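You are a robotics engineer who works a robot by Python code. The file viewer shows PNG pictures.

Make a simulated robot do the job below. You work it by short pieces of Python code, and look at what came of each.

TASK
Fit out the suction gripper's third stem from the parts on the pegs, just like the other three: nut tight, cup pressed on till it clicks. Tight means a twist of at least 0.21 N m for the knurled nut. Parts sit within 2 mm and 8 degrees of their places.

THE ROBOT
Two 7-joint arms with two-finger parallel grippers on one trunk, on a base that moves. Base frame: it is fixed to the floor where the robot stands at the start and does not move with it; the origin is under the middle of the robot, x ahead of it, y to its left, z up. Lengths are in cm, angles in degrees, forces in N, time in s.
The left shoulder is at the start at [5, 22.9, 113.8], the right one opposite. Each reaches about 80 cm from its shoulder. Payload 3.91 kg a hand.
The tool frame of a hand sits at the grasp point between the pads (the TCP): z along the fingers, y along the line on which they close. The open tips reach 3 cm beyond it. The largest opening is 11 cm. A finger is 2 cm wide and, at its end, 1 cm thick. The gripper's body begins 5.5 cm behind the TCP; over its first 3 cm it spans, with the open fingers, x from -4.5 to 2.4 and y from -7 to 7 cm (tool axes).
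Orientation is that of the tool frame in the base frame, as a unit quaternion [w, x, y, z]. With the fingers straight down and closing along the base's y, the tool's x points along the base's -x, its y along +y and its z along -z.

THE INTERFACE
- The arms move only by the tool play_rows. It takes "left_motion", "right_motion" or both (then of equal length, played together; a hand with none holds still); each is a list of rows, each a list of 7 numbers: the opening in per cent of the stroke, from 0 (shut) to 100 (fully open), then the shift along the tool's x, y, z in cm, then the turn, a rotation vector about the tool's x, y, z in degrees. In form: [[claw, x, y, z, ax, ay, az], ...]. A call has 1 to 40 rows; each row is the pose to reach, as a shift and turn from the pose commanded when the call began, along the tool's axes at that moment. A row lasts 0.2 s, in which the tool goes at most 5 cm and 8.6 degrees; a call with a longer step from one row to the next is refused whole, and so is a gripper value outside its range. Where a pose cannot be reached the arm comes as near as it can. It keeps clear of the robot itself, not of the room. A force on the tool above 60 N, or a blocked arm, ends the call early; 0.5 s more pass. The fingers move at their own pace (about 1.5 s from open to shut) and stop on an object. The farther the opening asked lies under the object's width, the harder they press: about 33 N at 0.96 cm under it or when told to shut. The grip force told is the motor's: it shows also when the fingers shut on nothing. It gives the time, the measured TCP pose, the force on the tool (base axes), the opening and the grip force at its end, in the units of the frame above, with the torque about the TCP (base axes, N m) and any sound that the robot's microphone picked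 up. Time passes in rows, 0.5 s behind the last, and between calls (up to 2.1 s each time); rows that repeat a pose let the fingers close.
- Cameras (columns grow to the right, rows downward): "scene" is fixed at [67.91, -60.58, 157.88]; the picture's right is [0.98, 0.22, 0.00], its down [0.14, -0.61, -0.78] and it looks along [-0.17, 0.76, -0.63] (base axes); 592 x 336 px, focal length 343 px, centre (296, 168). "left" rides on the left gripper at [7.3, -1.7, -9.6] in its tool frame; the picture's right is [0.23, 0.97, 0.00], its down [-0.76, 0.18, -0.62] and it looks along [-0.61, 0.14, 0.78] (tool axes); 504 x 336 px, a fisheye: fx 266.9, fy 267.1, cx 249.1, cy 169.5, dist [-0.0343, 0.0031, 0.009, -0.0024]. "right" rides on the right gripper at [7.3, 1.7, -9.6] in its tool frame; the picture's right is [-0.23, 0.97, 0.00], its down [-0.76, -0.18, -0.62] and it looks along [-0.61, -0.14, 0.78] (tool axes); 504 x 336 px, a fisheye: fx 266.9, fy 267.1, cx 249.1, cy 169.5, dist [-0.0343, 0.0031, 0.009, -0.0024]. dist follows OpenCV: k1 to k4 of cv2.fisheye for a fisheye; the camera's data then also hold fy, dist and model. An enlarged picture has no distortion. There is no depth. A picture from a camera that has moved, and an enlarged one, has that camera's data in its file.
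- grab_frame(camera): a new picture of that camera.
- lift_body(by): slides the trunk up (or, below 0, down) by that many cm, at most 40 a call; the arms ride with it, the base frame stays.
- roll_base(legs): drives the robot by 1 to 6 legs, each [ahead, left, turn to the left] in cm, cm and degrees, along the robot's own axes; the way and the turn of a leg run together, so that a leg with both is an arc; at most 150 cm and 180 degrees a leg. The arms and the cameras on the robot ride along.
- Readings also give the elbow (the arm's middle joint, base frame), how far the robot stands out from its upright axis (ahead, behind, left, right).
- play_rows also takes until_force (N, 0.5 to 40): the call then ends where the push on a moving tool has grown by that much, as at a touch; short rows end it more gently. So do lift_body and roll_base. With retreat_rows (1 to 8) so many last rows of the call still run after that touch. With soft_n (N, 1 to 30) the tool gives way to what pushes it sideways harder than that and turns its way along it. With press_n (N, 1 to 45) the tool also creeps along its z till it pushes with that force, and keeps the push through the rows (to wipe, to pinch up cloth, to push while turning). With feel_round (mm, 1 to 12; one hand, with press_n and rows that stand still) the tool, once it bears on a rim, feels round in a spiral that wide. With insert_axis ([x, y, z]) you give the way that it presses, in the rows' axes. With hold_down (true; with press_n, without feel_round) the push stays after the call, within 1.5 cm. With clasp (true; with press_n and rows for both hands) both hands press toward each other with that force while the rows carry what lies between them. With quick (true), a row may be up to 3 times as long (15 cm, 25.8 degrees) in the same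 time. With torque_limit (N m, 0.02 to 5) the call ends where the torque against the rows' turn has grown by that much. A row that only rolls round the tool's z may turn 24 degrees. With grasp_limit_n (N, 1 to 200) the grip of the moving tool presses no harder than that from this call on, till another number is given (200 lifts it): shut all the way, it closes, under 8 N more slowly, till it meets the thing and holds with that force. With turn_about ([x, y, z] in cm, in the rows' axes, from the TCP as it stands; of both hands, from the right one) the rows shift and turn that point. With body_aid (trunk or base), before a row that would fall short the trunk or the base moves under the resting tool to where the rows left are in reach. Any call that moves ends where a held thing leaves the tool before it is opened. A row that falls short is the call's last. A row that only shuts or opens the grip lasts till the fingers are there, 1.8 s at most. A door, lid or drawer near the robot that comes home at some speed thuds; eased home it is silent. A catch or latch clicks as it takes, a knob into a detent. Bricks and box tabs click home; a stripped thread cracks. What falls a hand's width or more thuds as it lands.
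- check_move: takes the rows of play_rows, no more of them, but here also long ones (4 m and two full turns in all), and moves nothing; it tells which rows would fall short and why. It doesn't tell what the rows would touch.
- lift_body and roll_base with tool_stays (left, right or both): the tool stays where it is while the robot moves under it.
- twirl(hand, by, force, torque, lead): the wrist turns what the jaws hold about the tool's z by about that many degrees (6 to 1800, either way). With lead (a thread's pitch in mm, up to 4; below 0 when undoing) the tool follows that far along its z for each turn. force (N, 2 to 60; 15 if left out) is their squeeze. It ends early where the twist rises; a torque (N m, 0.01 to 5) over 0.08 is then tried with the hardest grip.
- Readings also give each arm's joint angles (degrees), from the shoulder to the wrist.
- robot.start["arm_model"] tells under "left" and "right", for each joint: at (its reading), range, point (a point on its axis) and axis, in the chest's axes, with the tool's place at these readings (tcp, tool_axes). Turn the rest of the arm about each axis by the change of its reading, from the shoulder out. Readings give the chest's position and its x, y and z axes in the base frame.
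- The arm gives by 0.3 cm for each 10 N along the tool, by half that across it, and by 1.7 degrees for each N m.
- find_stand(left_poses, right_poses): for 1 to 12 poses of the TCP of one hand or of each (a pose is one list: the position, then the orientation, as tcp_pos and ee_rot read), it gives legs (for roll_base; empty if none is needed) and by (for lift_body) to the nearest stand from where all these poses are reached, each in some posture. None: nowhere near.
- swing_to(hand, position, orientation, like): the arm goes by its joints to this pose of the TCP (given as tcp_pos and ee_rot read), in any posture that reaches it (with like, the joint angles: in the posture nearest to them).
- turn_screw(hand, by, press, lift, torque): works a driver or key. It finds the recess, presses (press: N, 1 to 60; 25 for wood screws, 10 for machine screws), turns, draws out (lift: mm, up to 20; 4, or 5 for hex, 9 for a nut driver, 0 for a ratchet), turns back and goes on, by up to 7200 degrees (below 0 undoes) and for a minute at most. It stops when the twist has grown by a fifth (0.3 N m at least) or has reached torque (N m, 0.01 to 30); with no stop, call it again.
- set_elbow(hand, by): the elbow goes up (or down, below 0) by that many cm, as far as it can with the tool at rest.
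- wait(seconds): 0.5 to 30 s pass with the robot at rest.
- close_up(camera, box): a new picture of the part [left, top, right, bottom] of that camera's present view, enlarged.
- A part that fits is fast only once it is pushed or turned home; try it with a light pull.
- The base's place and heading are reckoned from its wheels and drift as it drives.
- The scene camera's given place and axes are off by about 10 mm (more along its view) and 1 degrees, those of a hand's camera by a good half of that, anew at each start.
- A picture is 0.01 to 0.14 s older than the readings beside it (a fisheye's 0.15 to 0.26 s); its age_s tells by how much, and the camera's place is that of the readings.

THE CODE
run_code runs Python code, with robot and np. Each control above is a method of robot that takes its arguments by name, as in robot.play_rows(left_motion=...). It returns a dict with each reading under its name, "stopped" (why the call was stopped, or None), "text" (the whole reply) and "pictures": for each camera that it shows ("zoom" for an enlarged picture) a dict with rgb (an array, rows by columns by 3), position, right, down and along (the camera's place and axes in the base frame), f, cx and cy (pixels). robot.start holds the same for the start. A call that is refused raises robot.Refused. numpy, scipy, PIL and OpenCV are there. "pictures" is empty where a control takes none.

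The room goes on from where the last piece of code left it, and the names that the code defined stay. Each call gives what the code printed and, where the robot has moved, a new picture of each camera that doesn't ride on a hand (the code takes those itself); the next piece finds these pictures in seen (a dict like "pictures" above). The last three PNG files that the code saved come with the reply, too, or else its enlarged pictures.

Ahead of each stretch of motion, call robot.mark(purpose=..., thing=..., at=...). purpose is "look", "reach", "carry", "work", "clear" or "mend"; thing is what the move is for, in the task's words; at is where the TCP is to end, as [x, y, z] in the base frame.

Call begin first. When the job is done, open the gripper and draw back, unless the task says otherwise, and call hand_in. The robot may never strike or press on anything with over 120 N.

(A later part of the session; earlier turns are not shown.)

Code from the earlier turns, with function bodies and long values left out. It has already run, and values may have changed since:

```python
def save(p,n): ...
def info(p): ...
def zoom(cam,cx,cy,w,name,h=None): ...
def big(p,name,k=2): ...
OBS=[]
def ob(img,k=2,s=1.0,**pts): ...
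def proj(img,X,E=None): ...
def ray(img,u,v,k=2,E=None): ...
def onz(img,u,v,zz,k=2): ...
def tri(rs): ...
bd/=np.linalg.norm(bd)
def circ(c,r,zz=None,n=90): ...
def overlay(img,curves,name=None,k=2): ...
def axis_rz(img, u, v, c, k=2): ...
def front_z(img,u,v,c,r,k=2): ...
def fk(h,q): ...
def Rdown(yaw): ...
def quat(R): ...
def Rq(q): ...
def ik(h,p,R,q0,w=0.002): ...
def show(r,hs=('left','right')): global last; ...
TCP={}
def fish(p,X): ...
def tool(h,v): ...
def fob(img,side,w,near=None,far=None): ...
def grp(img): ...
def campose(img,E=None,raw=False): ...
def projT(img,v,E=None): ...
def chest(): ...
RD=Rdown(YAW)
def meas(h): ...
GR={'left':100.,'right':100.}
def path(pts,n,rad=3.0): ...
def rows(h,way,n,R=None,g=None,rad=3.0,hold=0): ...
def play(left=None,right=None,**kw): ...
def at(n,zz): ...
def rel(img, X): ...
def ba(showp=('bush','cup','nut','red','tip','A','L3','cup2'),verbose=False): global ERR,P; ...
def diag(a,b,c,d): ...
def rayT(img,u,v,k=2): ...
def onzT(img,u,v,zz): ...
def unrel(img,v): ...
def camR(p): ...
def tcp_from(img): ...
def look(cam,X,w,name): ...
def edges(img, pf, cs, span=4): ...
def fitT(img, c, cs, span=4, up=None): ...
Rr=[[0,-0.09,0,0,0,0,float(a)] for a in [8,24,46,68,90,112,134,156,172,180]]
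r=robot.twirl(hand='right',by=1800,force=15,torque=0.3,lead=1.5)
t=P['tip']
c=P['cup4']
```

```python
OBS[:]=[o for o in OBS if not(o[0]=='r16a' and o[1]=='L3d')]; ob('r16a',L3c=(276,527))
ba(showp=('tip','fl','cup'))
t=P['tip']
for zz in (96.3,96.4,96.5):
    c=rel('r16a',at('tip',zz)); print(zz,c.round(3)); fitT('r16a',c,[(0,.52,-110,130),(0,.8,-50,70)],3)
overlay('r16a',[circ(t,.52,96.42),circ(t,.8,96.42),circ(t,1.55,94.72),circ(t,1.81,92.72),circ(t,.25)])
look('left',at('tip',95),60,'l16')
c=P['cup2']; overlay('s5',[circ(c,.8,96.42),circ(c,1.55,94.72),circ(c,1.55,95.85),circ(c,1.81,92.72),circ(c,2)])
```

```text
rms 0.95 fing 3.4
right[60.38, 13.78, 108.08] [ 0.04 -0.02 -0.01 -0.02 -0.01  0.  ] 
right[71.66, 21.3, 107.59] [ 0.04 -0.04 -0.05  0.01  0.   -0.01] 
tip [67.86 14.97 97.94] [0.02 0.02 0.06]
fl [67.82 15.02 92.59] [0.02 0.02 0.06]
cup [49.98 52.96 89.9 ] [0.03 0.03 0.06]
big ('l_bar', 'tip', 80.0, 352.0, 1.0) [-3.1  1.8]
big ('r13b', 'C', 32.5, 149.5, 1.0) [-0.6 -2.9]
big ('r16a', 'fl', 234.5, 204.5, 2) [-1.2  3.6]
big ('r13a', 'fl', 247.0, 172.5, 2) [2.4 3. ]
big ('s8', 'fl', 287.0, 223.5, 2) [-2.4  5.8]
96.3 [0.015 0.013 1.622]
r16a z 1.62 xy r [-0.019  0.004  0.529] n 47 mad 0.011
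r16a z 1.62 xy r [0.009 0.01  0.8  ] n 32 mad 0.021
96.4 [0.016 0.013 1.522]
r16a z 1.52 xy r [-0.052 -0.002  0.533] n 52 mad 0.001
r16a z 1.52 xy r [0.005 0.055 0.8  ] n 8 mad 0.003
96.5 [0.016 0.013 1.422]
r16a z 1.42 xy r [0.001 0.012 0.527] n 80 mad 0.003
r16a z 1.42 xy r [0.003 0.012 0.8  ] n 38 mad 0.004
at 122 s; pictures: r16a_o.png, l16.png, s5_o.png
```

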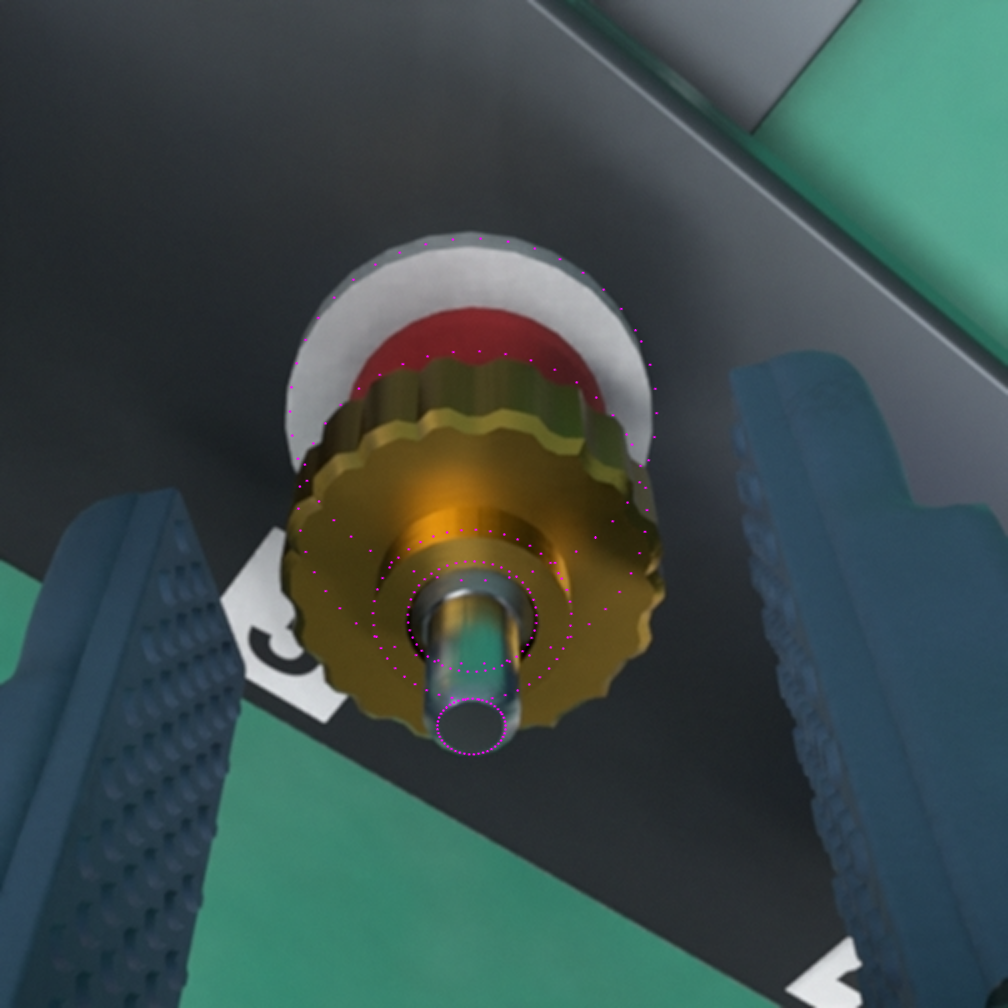

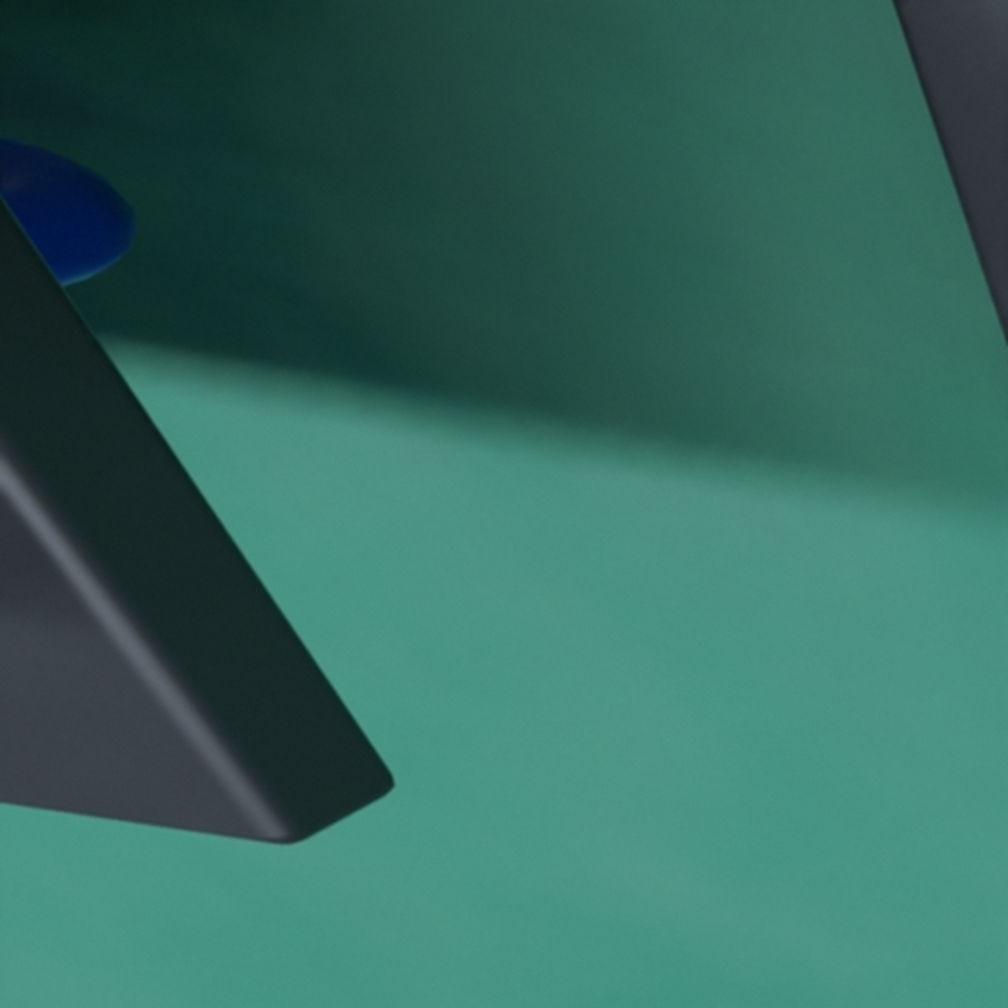

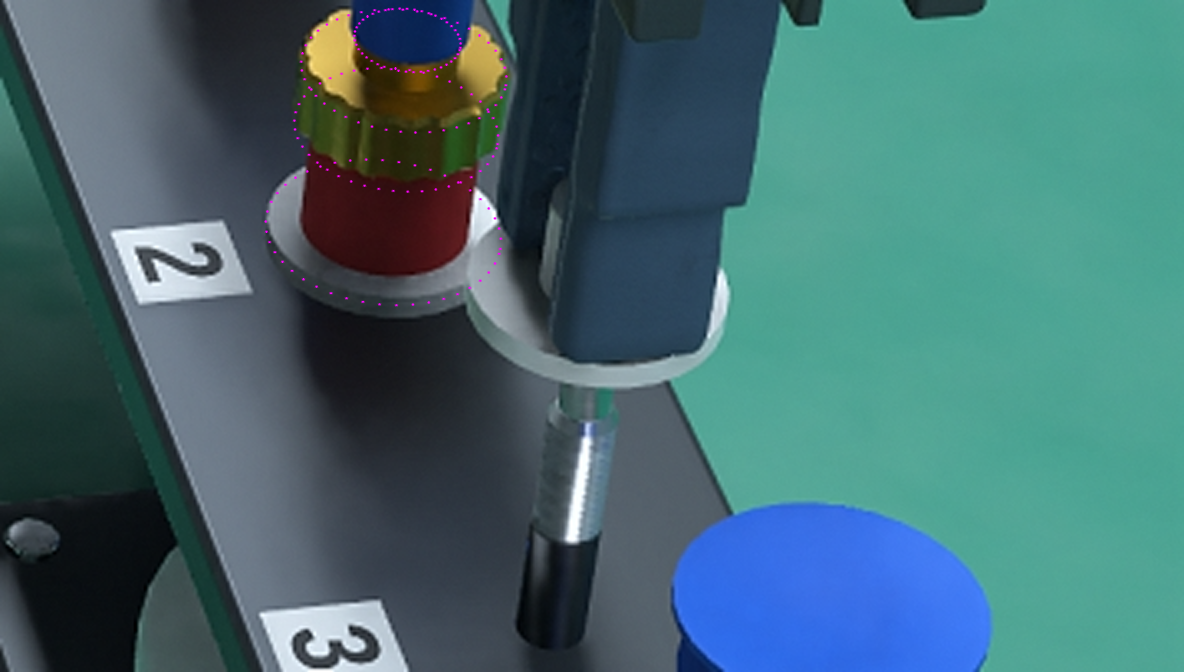

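```python
OBS[:]=[o for o in OBS if o[1]!='fl']; ba(showp=('tip','cup'))
GR['right']=45.
p0,_=meas('right'); tg=np.array([60,-20,107.])
Rr=rows('right',[[p0[0],p0[1],108],tg],18,None,rad=4)
print(robot.check_move(right_motion=Rr)['text'])
robot.mark(purpose='clear',thing='knurled nut',at=tg.round(1).tolist())
play(None,Rr)
look('scene',at('tip',96)+4*bd,80,'s17'); look('left',P['cup']-[0,0,1],170,'l17'); look('scene',P['cup']-[0,0,1],50,'s17c')
```

```text
rms 0.77 fing 3.4
right[60.38, 13.78, 108.08] [ 0.03 -0.02 -0.01 -0.02 -0.01  0.  ] 
right[71.66, 21.3, 107.59] [ 0.07 -0.   -0.01  0.01 -0.01  0.  ] 
tip [67.87 14.97 97.93] [0.02 0.02 0.06]
cup [49.98 52.96 89.91] [0.03 0.03 0.06]
big ('l_bar', 'tip', 80.0, 352.0, 1.0) [-2.7  1.7]
every row is in reach
stopped None t 125.7
right [60.03, -19.82, 107.03] [-0.002, 0.808, 0.589, 0.003] F [0.0, 0.5, 0.3] M [-0.01, -0.04, 0.0] w 5.03 g 0.1 q [103.0, 85.5, -75.1, 133.0, -69.4, 108.9, 0.9]
right joints allow a turn about the tool's z of : [170.0, -170.0]
base [21.77, 0.19, 21.6] [21.59, 0.23, 114.0]
at 126 s; pictures: scene, s17.png, l17.png, s17c.png
```

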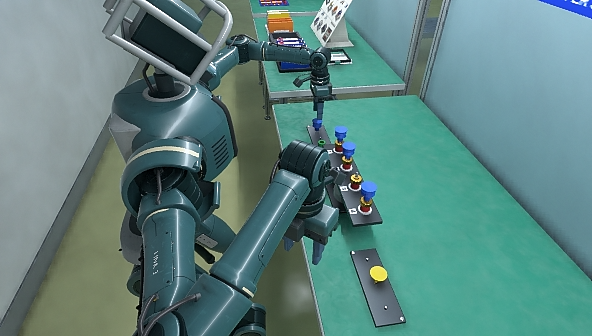

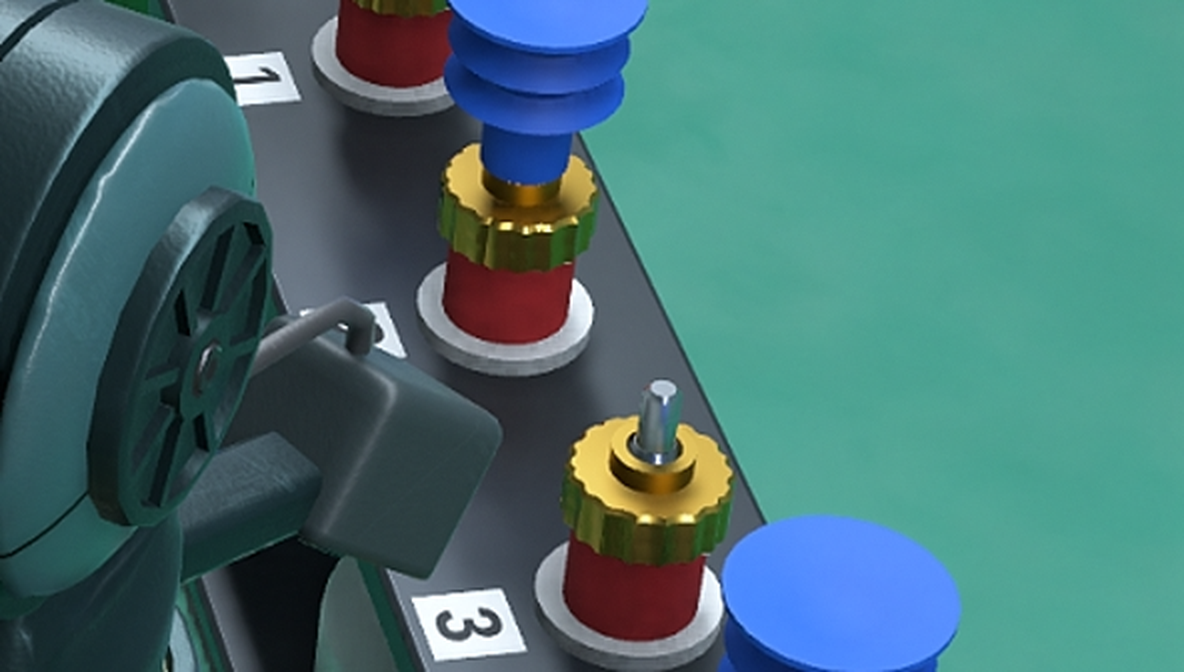

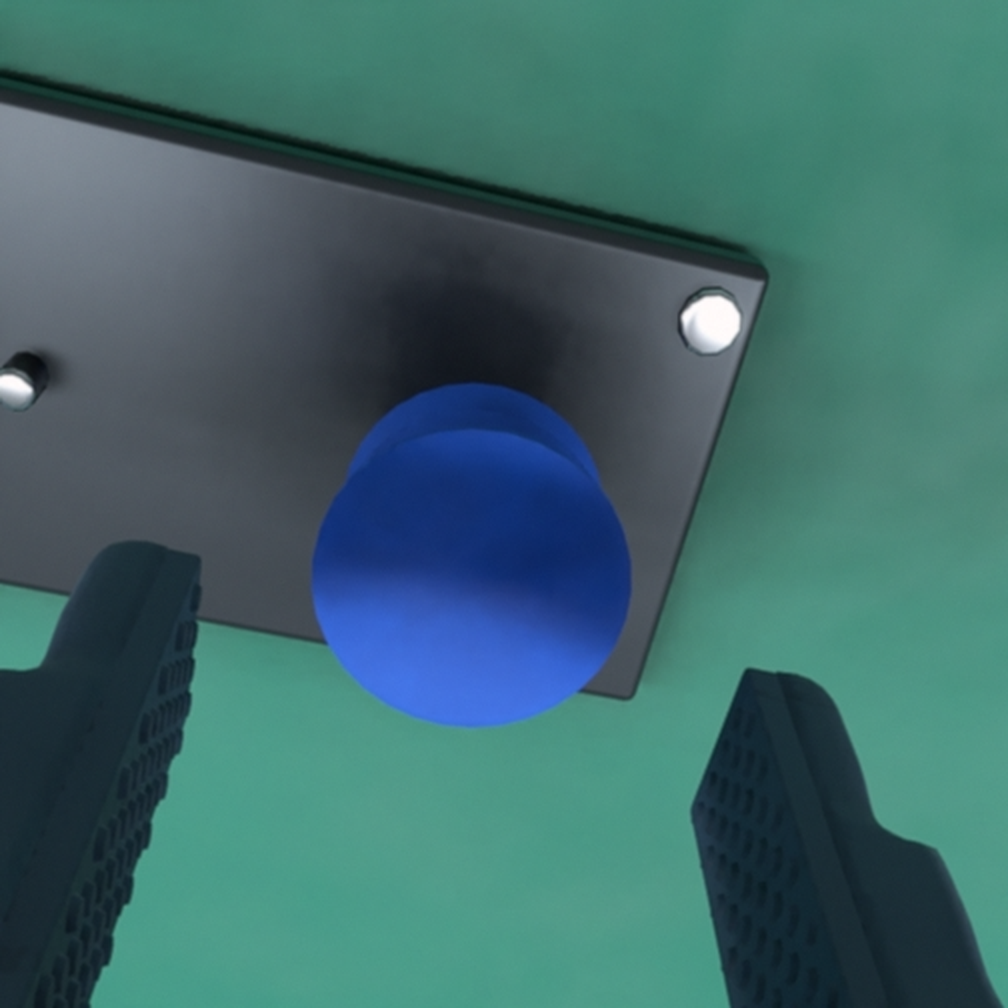

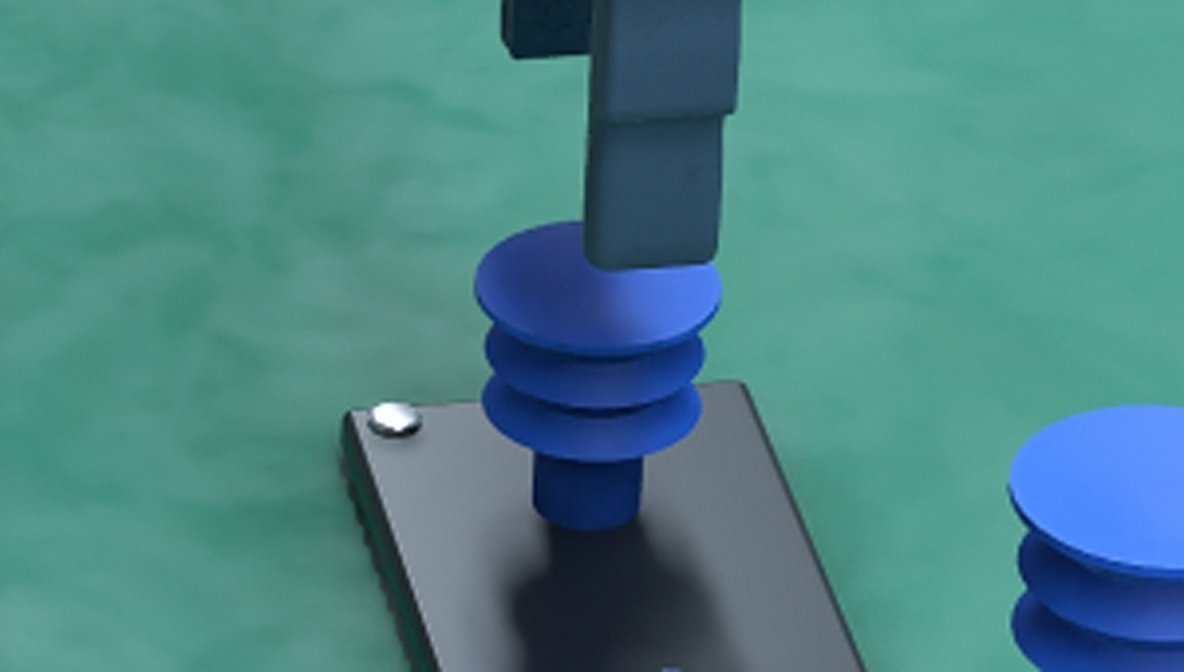

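```python
print('nut lower edge z, stems 2 and 3:',front_z('s17',520,271,P['cup2'],1.53),front_z('s17',646,565,P['tip'],1.53),' collar foot',front_z('s17',522,205,P['cup2'],.8),front_z('s17',652,494,P['tip'],.8))
d=rel('l8p',P['cup']); print(d); f=fitT('l17',d,[(0,2.0,0,360)],4)[0]
assert np.abs(f[:2]).max()<0.3
p0,R0=meas('left'); tg=p0+R0@np.array([f[0],f[1],d[2]-0.2])
robot.mark(purpose='reach',thing='blue cup',at=tg.round(1).tolist())
L=rows('left',[tg],7); L+=[[0.]+L[-1][1:]]*2
play(L,grasp_limit_n=30)
look('left',tool('left',[0,0,1.5]),170,'l18'); look('scene',P['cup']-[0,0,1],50,'s18');
```

```text
nut lower edge z, stems 2 and 3: 94.94 94.88  collar foot 96.05 96.01
[0.1211145  0.0713474  5.63093614]
l17 z 5.63 xy r [-1.000e-03  7.800e-02  2.009e+00] n 74 mad 0.01
stopped None t 128.2
left [50.03, 53.18, 89.96] [0.0, -0.191, 0.982, 0.002] F [1.1, 1.4, -0.9] M [-0.01, 0.01, 0.01] w 3.85 g 33.0 q [83.8, 67.2, -90.9, 94.8, 86.8, -83.7, 28.0]
left_mean force : [-0.16, -0.14, 0.05]
right_mean force : [-0.18, 0.24, 0.14]
left joints allow a turn about the tool's z of : [200.0, -140.0]
base [21.77, 0.19, 21.6] [21.59, 0.22, 114.0]
at 128 s; pictures: scene, l18.png, s18.png
```

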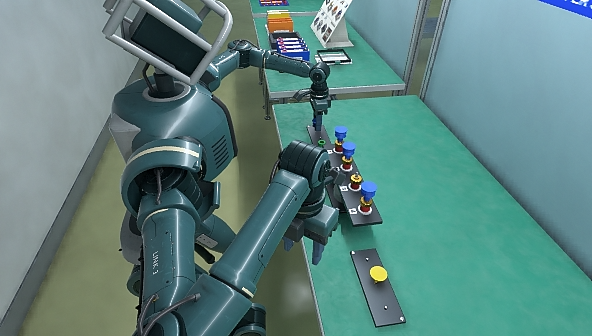

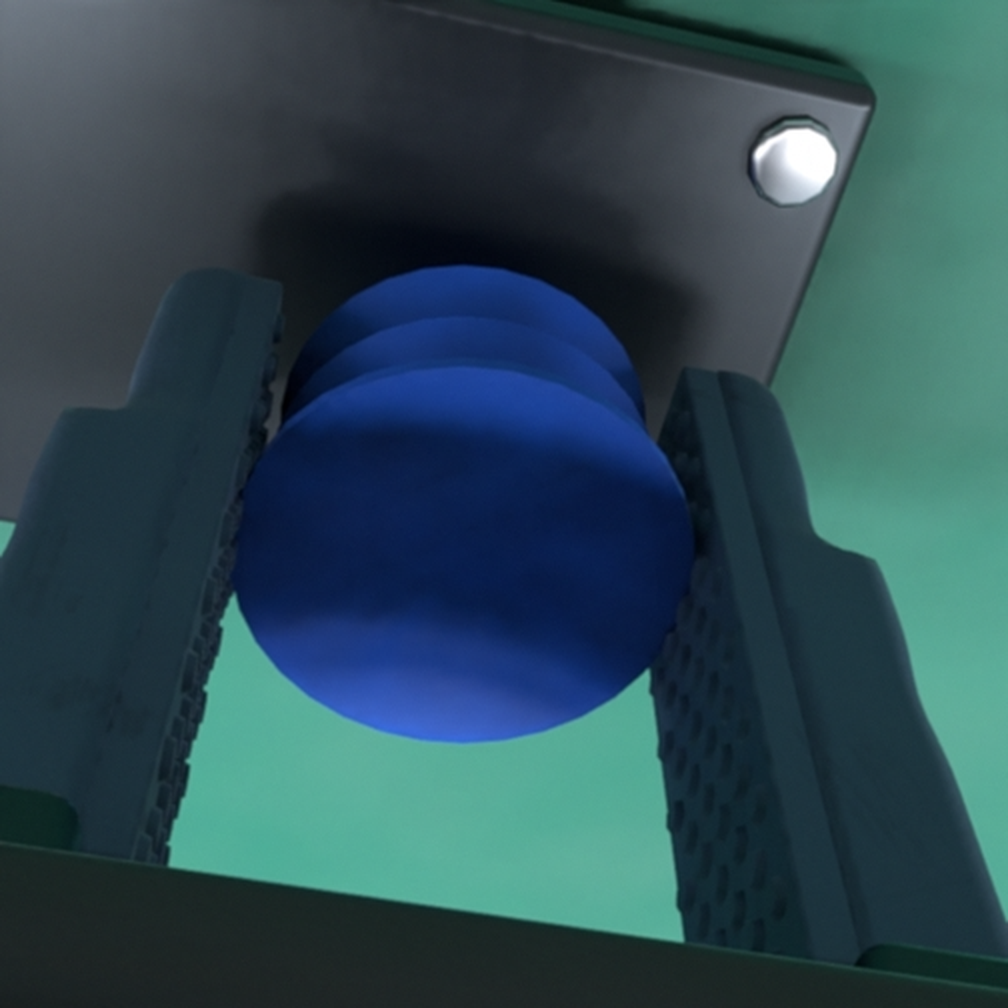

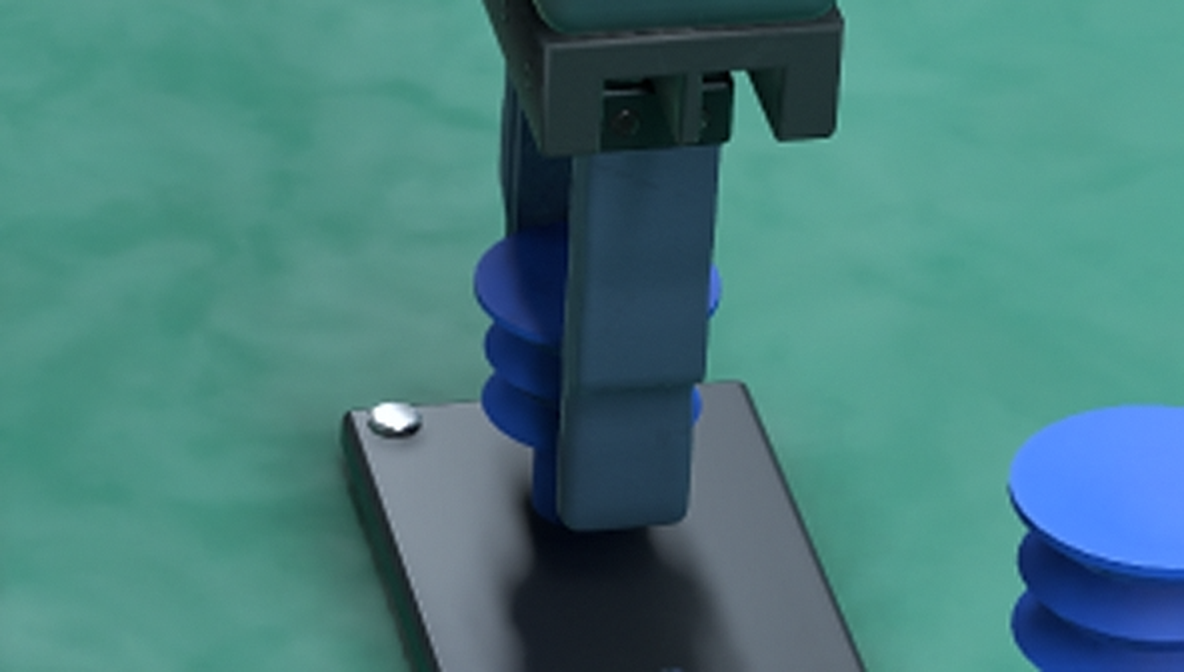

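```python
p0,_=meas('left'); tg=at('tip',103.3)
L=rows('left',[[p0[0],p0[1],108.5],at('tip',108.5),tg],22,RD,rad=6)
print(robot.check_move(left_motion=L)['text'])
robot.mark(purpose='carry',thing='blue cup to the third stem',at=tg.round(1).tolist())
play(L)
look('left',tool('left',[0,0,3.5]),185,'l19a'); look('left',P['L3'],300,'l19b'); look('scene',P['tip']+[0,0,1.2],60,'s19');
```

```text
every row is in reach
stopped None t 133.1
left [68.0, 14.84, 103.33] [0.0, -0.191, 0.982, -0.001] F [-0.4, -0.1, -0.1] M [0.01, -0.04, 0.01] w 3.85 g 33.0 q [98.5, 4.7, -86.5, 72.5, 97.0, -96.5, 68.6]
left joints allow a turn about the tool's z of : [240.0, -100.0]
base [21.77, 0.18, 21.6] [21.59, 0.23, 114.01]
at 133 s; pictures: scene, l19a.png, l19b.png, s19.png
```

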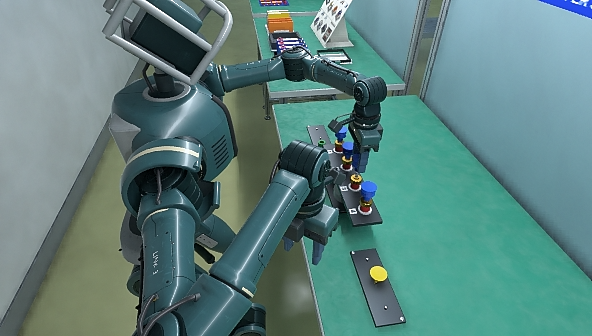

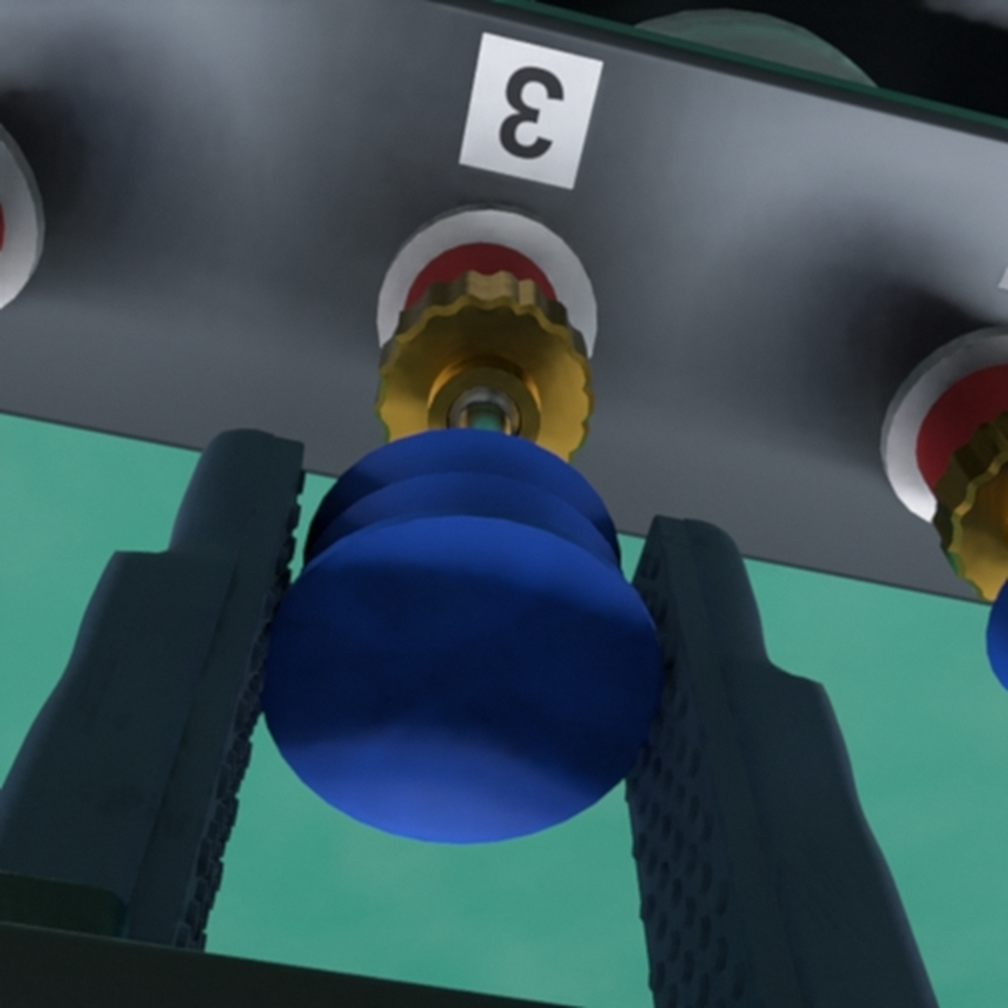

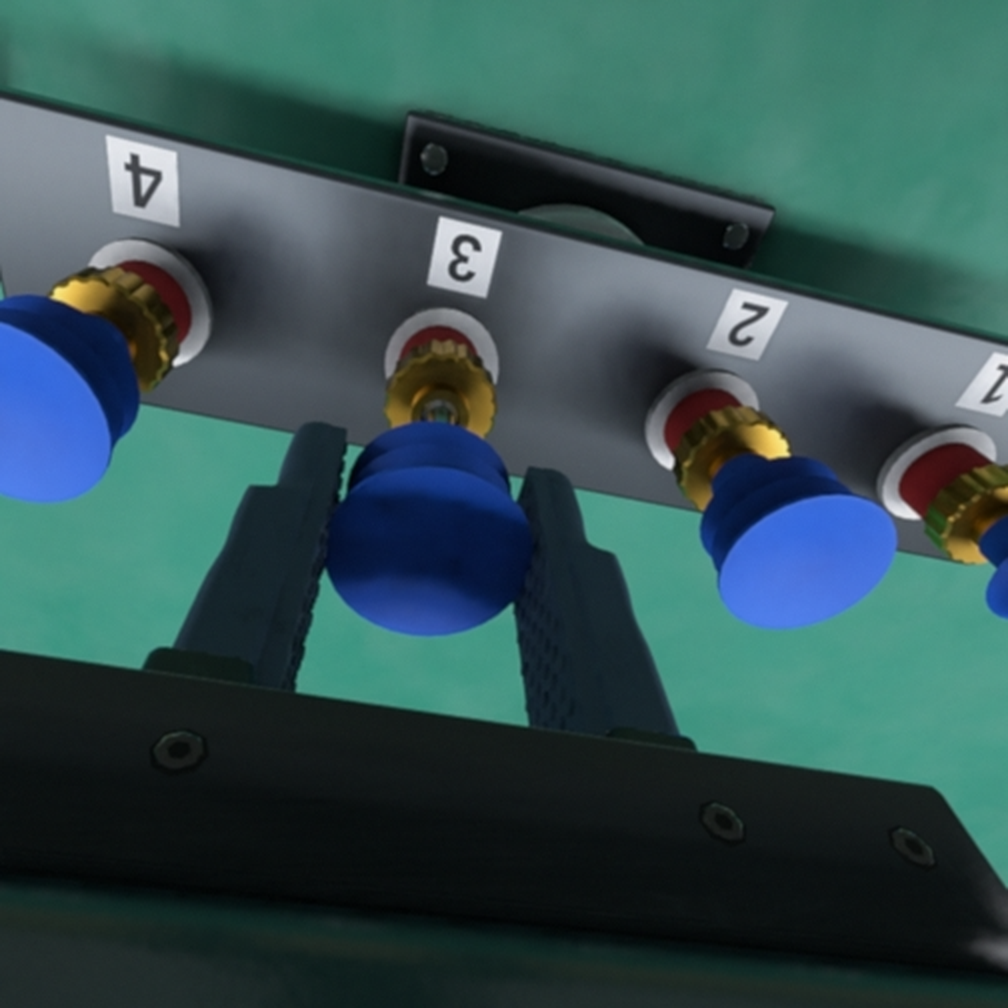

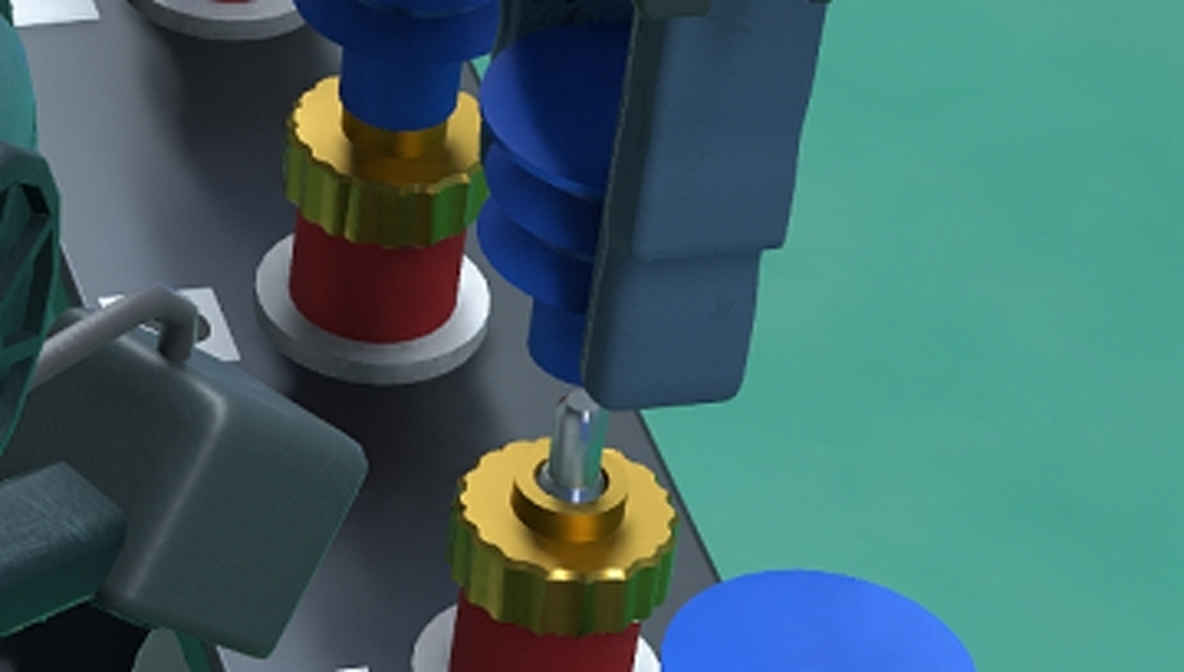

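```python
ob('l19b',L4=diag((105,135),(177,151),(180,227),(111,211)),L3=diag((439,215),(502,230),(486,298),(427,285)),L2=diag((732,287),(788,300),(758,361),(706,349)),b1=(736,236),b2=(433,159))
ob('l19a',L3c=(573,189),L3d=(458,163))
ba(showp=('tip',))
print(rel('l19a',P['tip']),rel('l19a',at('tip',96.5)))
for img in ('l18','l19a'):
  for zz in (0.15,0.25):
    c=onzT(img,*({'l18':(463,560),'l19a':(462,686)}[img]),zz); fitT(img,c,[(0,2.0,0,360)],4)
c=np.array([0,0,.2]); t=P['tip']
cv=[unrel('l19a',x) for x in [circ(c,2.0),circ(c+[0,0,1.17],1.8),circ(c+[0,0,2.27],1.8),circ(c+[0,0,4.15],.9)]]+[circ(t,.25),circ(t,.8,96.5),circ(t,.52,96.5)]
overlay('l19a',cv); overlay('s19',cv)
```

```text
rms 0.77 fing 3.3
right[71.66, 21.3, 107.59] [ 0.08 -0.   -0.01  0.01 -0.01  0.  ] 
left[62.07, 10.49, 113.09] [-0.16 -0.   -0.14 -0.02  0.05  0.02] 
tip [67.88 14.97 97.94] [0.02 0.02 0.06]
big ('l_bar', 'tip', 80.0, 352.0, 1.0) [-2.8  1.7]
[0.00571891 0.21416355 5.42085891] [2.03450315e-03 2.15183189e-01 6.85800692e+00]
l18 z 0.15 xy r [ 0.09  -0.015  2.009] n 57 mad 0.011
l18 z 0.25 xy r [0.04  0.005 2.006] n 69 mad 0.006
l19a z 0.15 xy r [ 0.065 -0.007  2.018] n 87 mad 0.009
l19a z 0.25 xy r [-2.000e-03  7.000e-03  2.029e+00] n 64 mad 0.009
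at 133 s; pictures: l19a_o.png, s19_o.png
```

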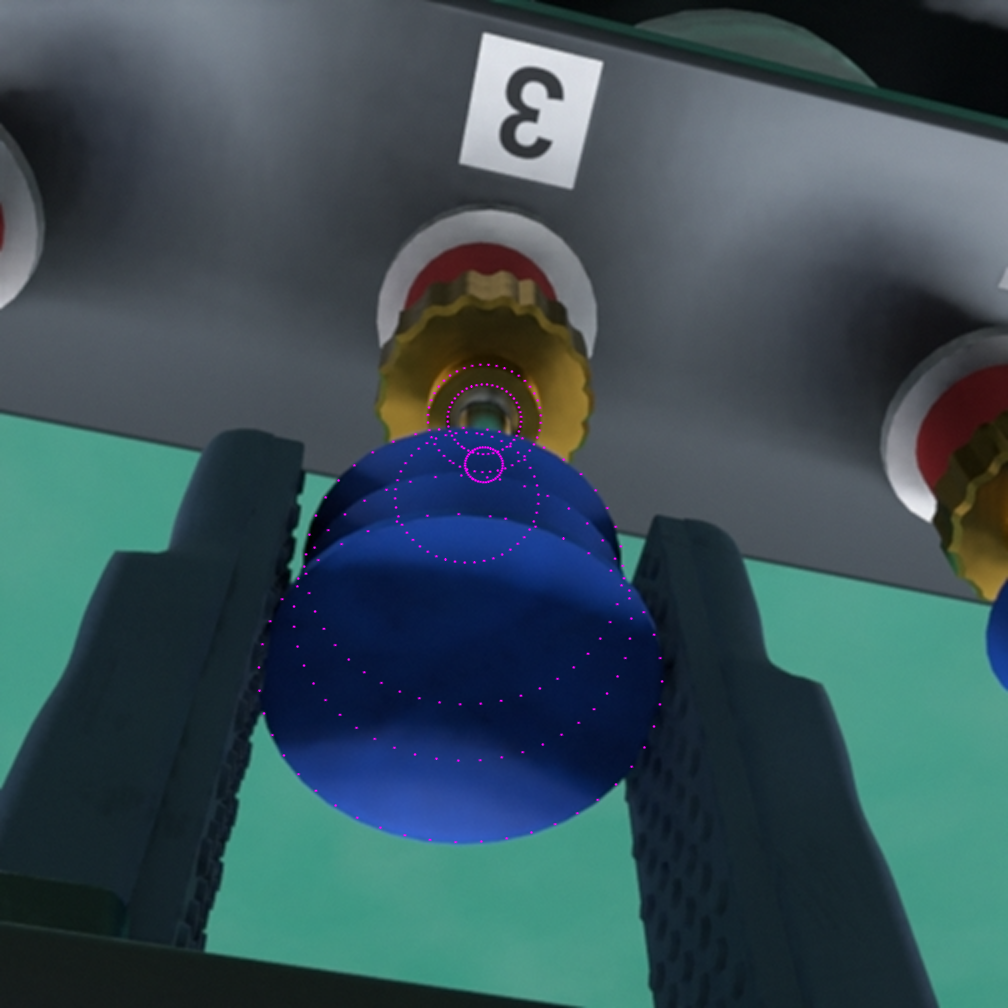

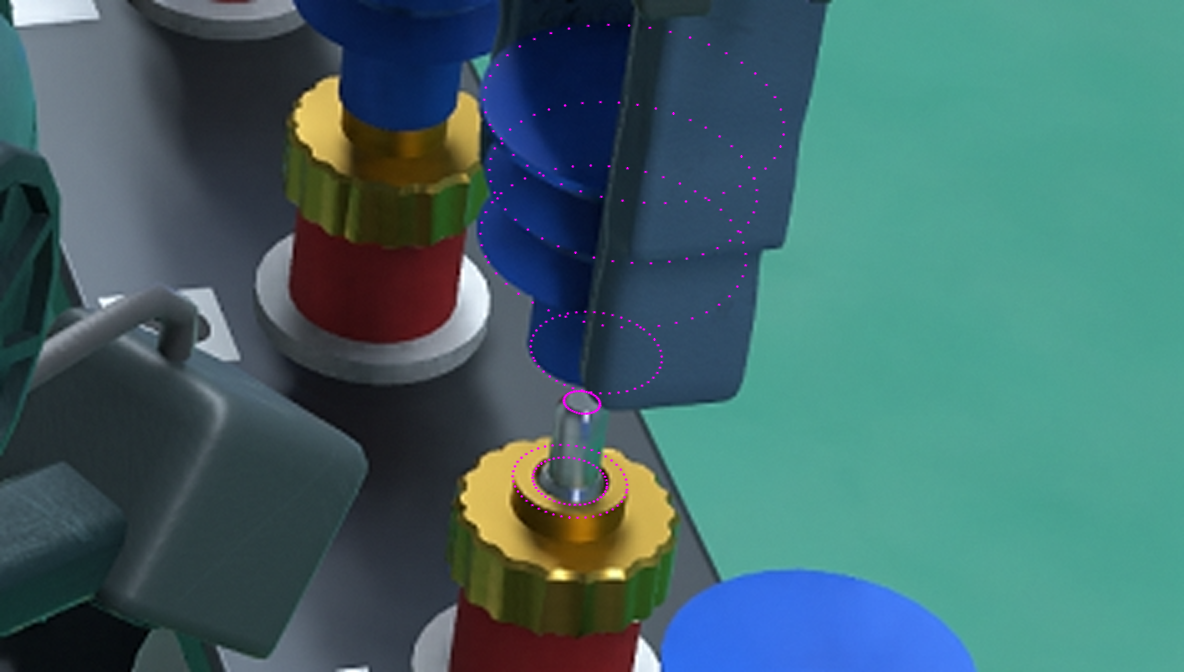

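```python
robot.mark(purpose='carry',thing='blue cup onto the tip of the third stem',at=at('tip',101.0).round(1).tolist())
zs=np.r_[0.15,0.4,0.65,np.arange(0.85,2.85,0.16)]
L=[[0,-0.025*min(1,(i+1)/2),0.21*min(1,(i+1)/2),float(zz),0,0,0] for i,zz in enumerate(zs)]
r=play(L,until_force=6)
look('left',tool('left',[0,0,3.5]),185,'l20a'); look('scene',P['tip']+[0,0,1.2],60,'s20');
```

```text
stopped stopped in row 10 (left hand): the force on the tool changed by as much as was asked; the commanded pose now lies on the row's line, as far along as the tool got t 135.6
left [67.82, 15.09, 102.03] [0.003, -0.192, 0.981, -0.002] F [1.8, 0.1, -0.5] M [-0.01, -0.06, 0.02] w 3.85 g 32.6 q [97.2, 5.7, -87.0, 74.3, 95.7, -95.2, 69.3]
left joints allow a turn about the tool's z of : [240.0, -100.0]
stopped in row 10 (left hand) : the force on the tool changed by as much as was asked; the commanded pose now lies on the row's line, as far along as the tool got
base [21.77, 0.18, 21.6] [21.6, 0.22, 114.01]
at 136 s; pictures: scene, l20a.png, s20.png
```

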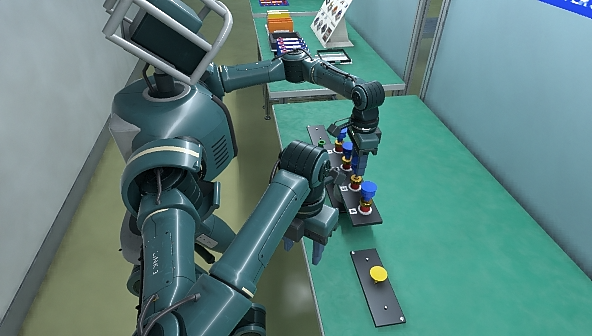

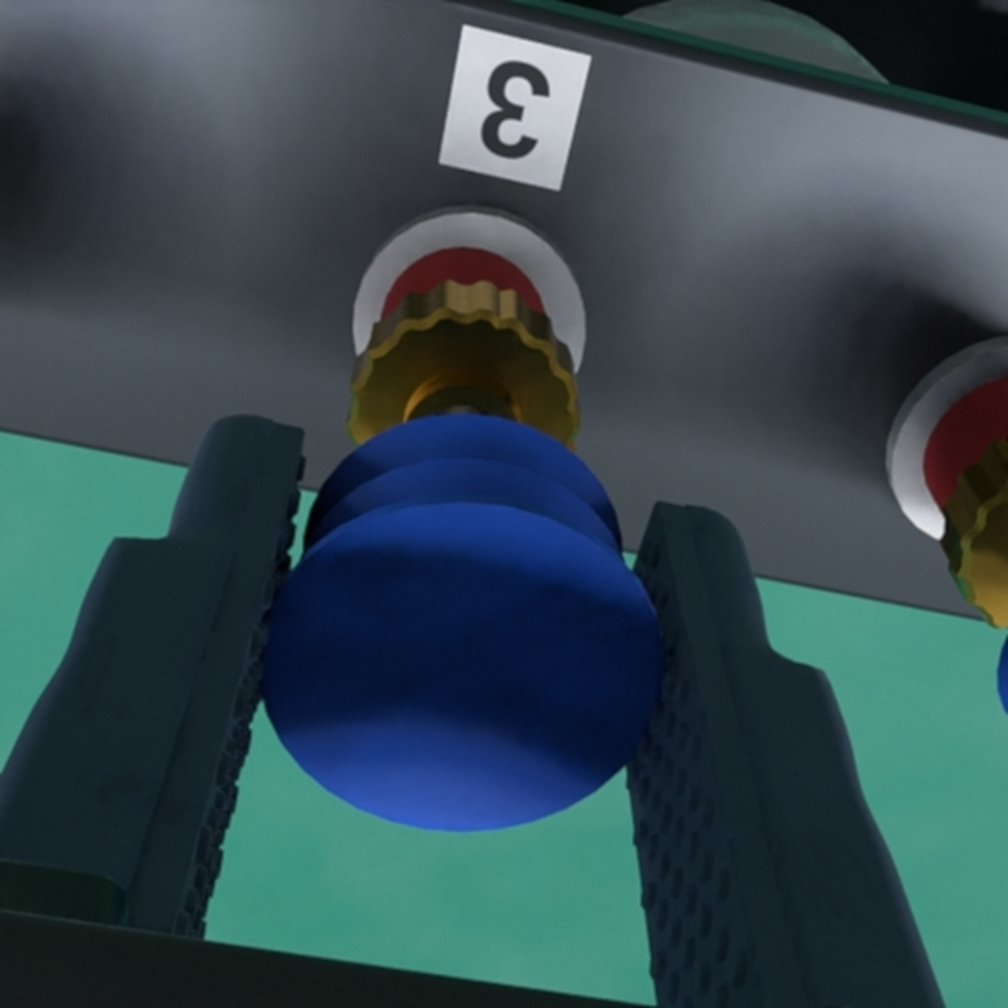

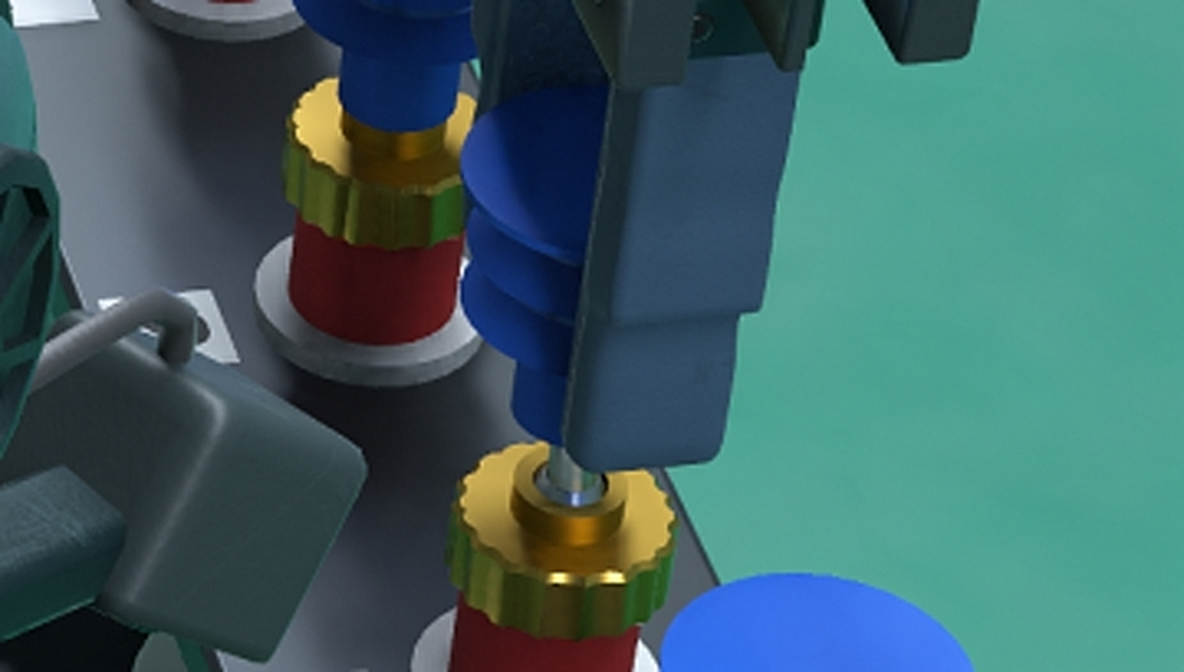

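```python
ob('l20a',L3c=(560,191),L3d=(438,163),L3=diag((463,24),(592,55),(560,191),(438,163)))
ob('l19a',L3=diag((483,32),(603,61),(573,189),(458,163)))
ba(showp=('tip',))
print(rel('l20a',P['tip']),rel('l20a',at('tip',96.5)),TCP['l20a'][1][:,2])
c=np.array([0.03,0,.2]); t=P['tip']
cv=[unrel('l20a',x) for x in [circ(c,2.0),circ(c+[0,0,2.27],1.8),circ(c+[0,0,4.15],.9)]]+[circ(t,.25),circ(t,.8,96.5),circ(t,.52,96.5)]
overlay('l20a',cv); overlay('s20',[circ(t,.9,97.72),circ(t,2.0,101.87),circ(t,1.8,99.6),circ(t,.8,96.5)])
```

```text
rms 0.76 fing 3.3
left[62.07, 10.49, 113.09] [-0.15 -0.01 -0.14 -0.02  0.05  0.02] 
left[61.74, 10.69, 111.64] [-0.05  0.07 -0.02  0.02  0.02  0.  ] 
tip [67.89 14.97 97.94] [0.02 0.02 0.06]
big ('l_bar', 'tip', 80.0, 352.0, 1.0) [-2.8  1.8]
[ 1.55214399e-03 -9.38472596e-02  4.14328037e+00] [ 0.00868498 -0.08835295  5.57998522] [ 0.00637109 -0.0020382  -0.99997763]
at 136 s; pictures: l20a_o.png, s20_o.png
```

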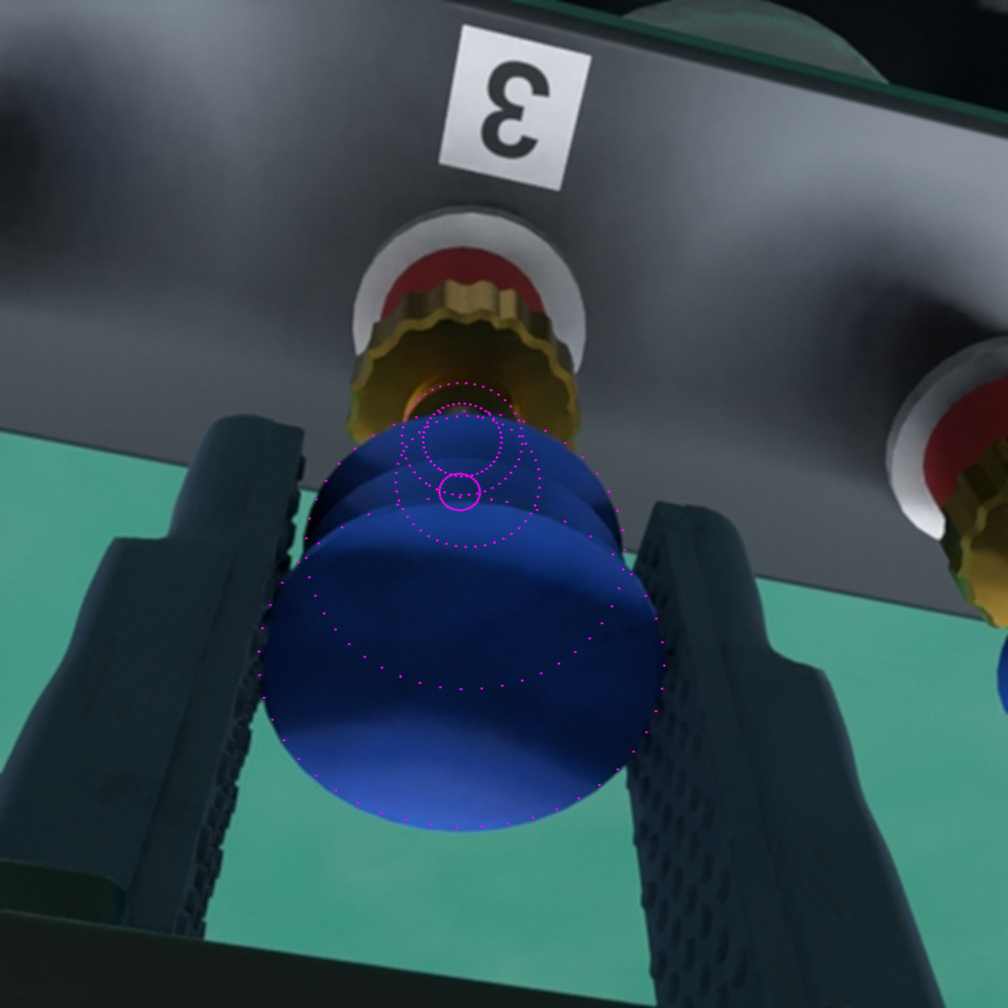

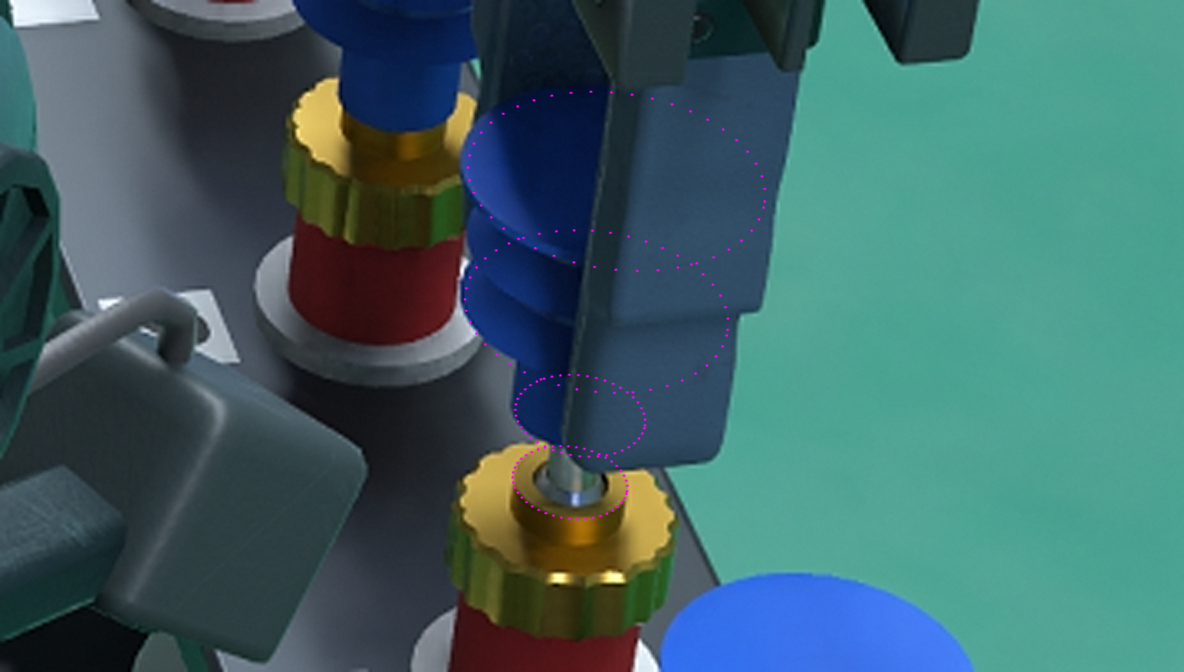

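```python
robot.mark(purpose='work',thing='blue cup: press it on till it clicks',at=at('tip',100.85).round(1).tolist())
L=[[0,-0.08,-0.08,float(zz),0,0,0] for zz in np.r_[0.02,np.arange(0.15,2.1,0.14)]]
r=play(L,until_force=24)
look('left',tool('left',[0,0,3.5]),185,'l21a'); look('scene',P['tip']+[0,0,1.2],60,'s21');
```

```text
stopped None t 138.8
left [67.88, 15.01, 100.89] [0.001, -0.191, 0.982, 0.004] F [3.7, 0.8, 14.3] M [0.22, -0.02, -0.03] w 3.85 g 32.7 q [96.0, 5.2, -87.6, 73.7, 94.7, -94.8, 69.2]
left joints allow a turn about the tool's z of : [240.0, -100.0]
heard : snap
base [21.77, 0.18, 21.6] [21.56, 0.12, 113.93]
at 139 s; pictures: scene, l21a.png, s21.png
```

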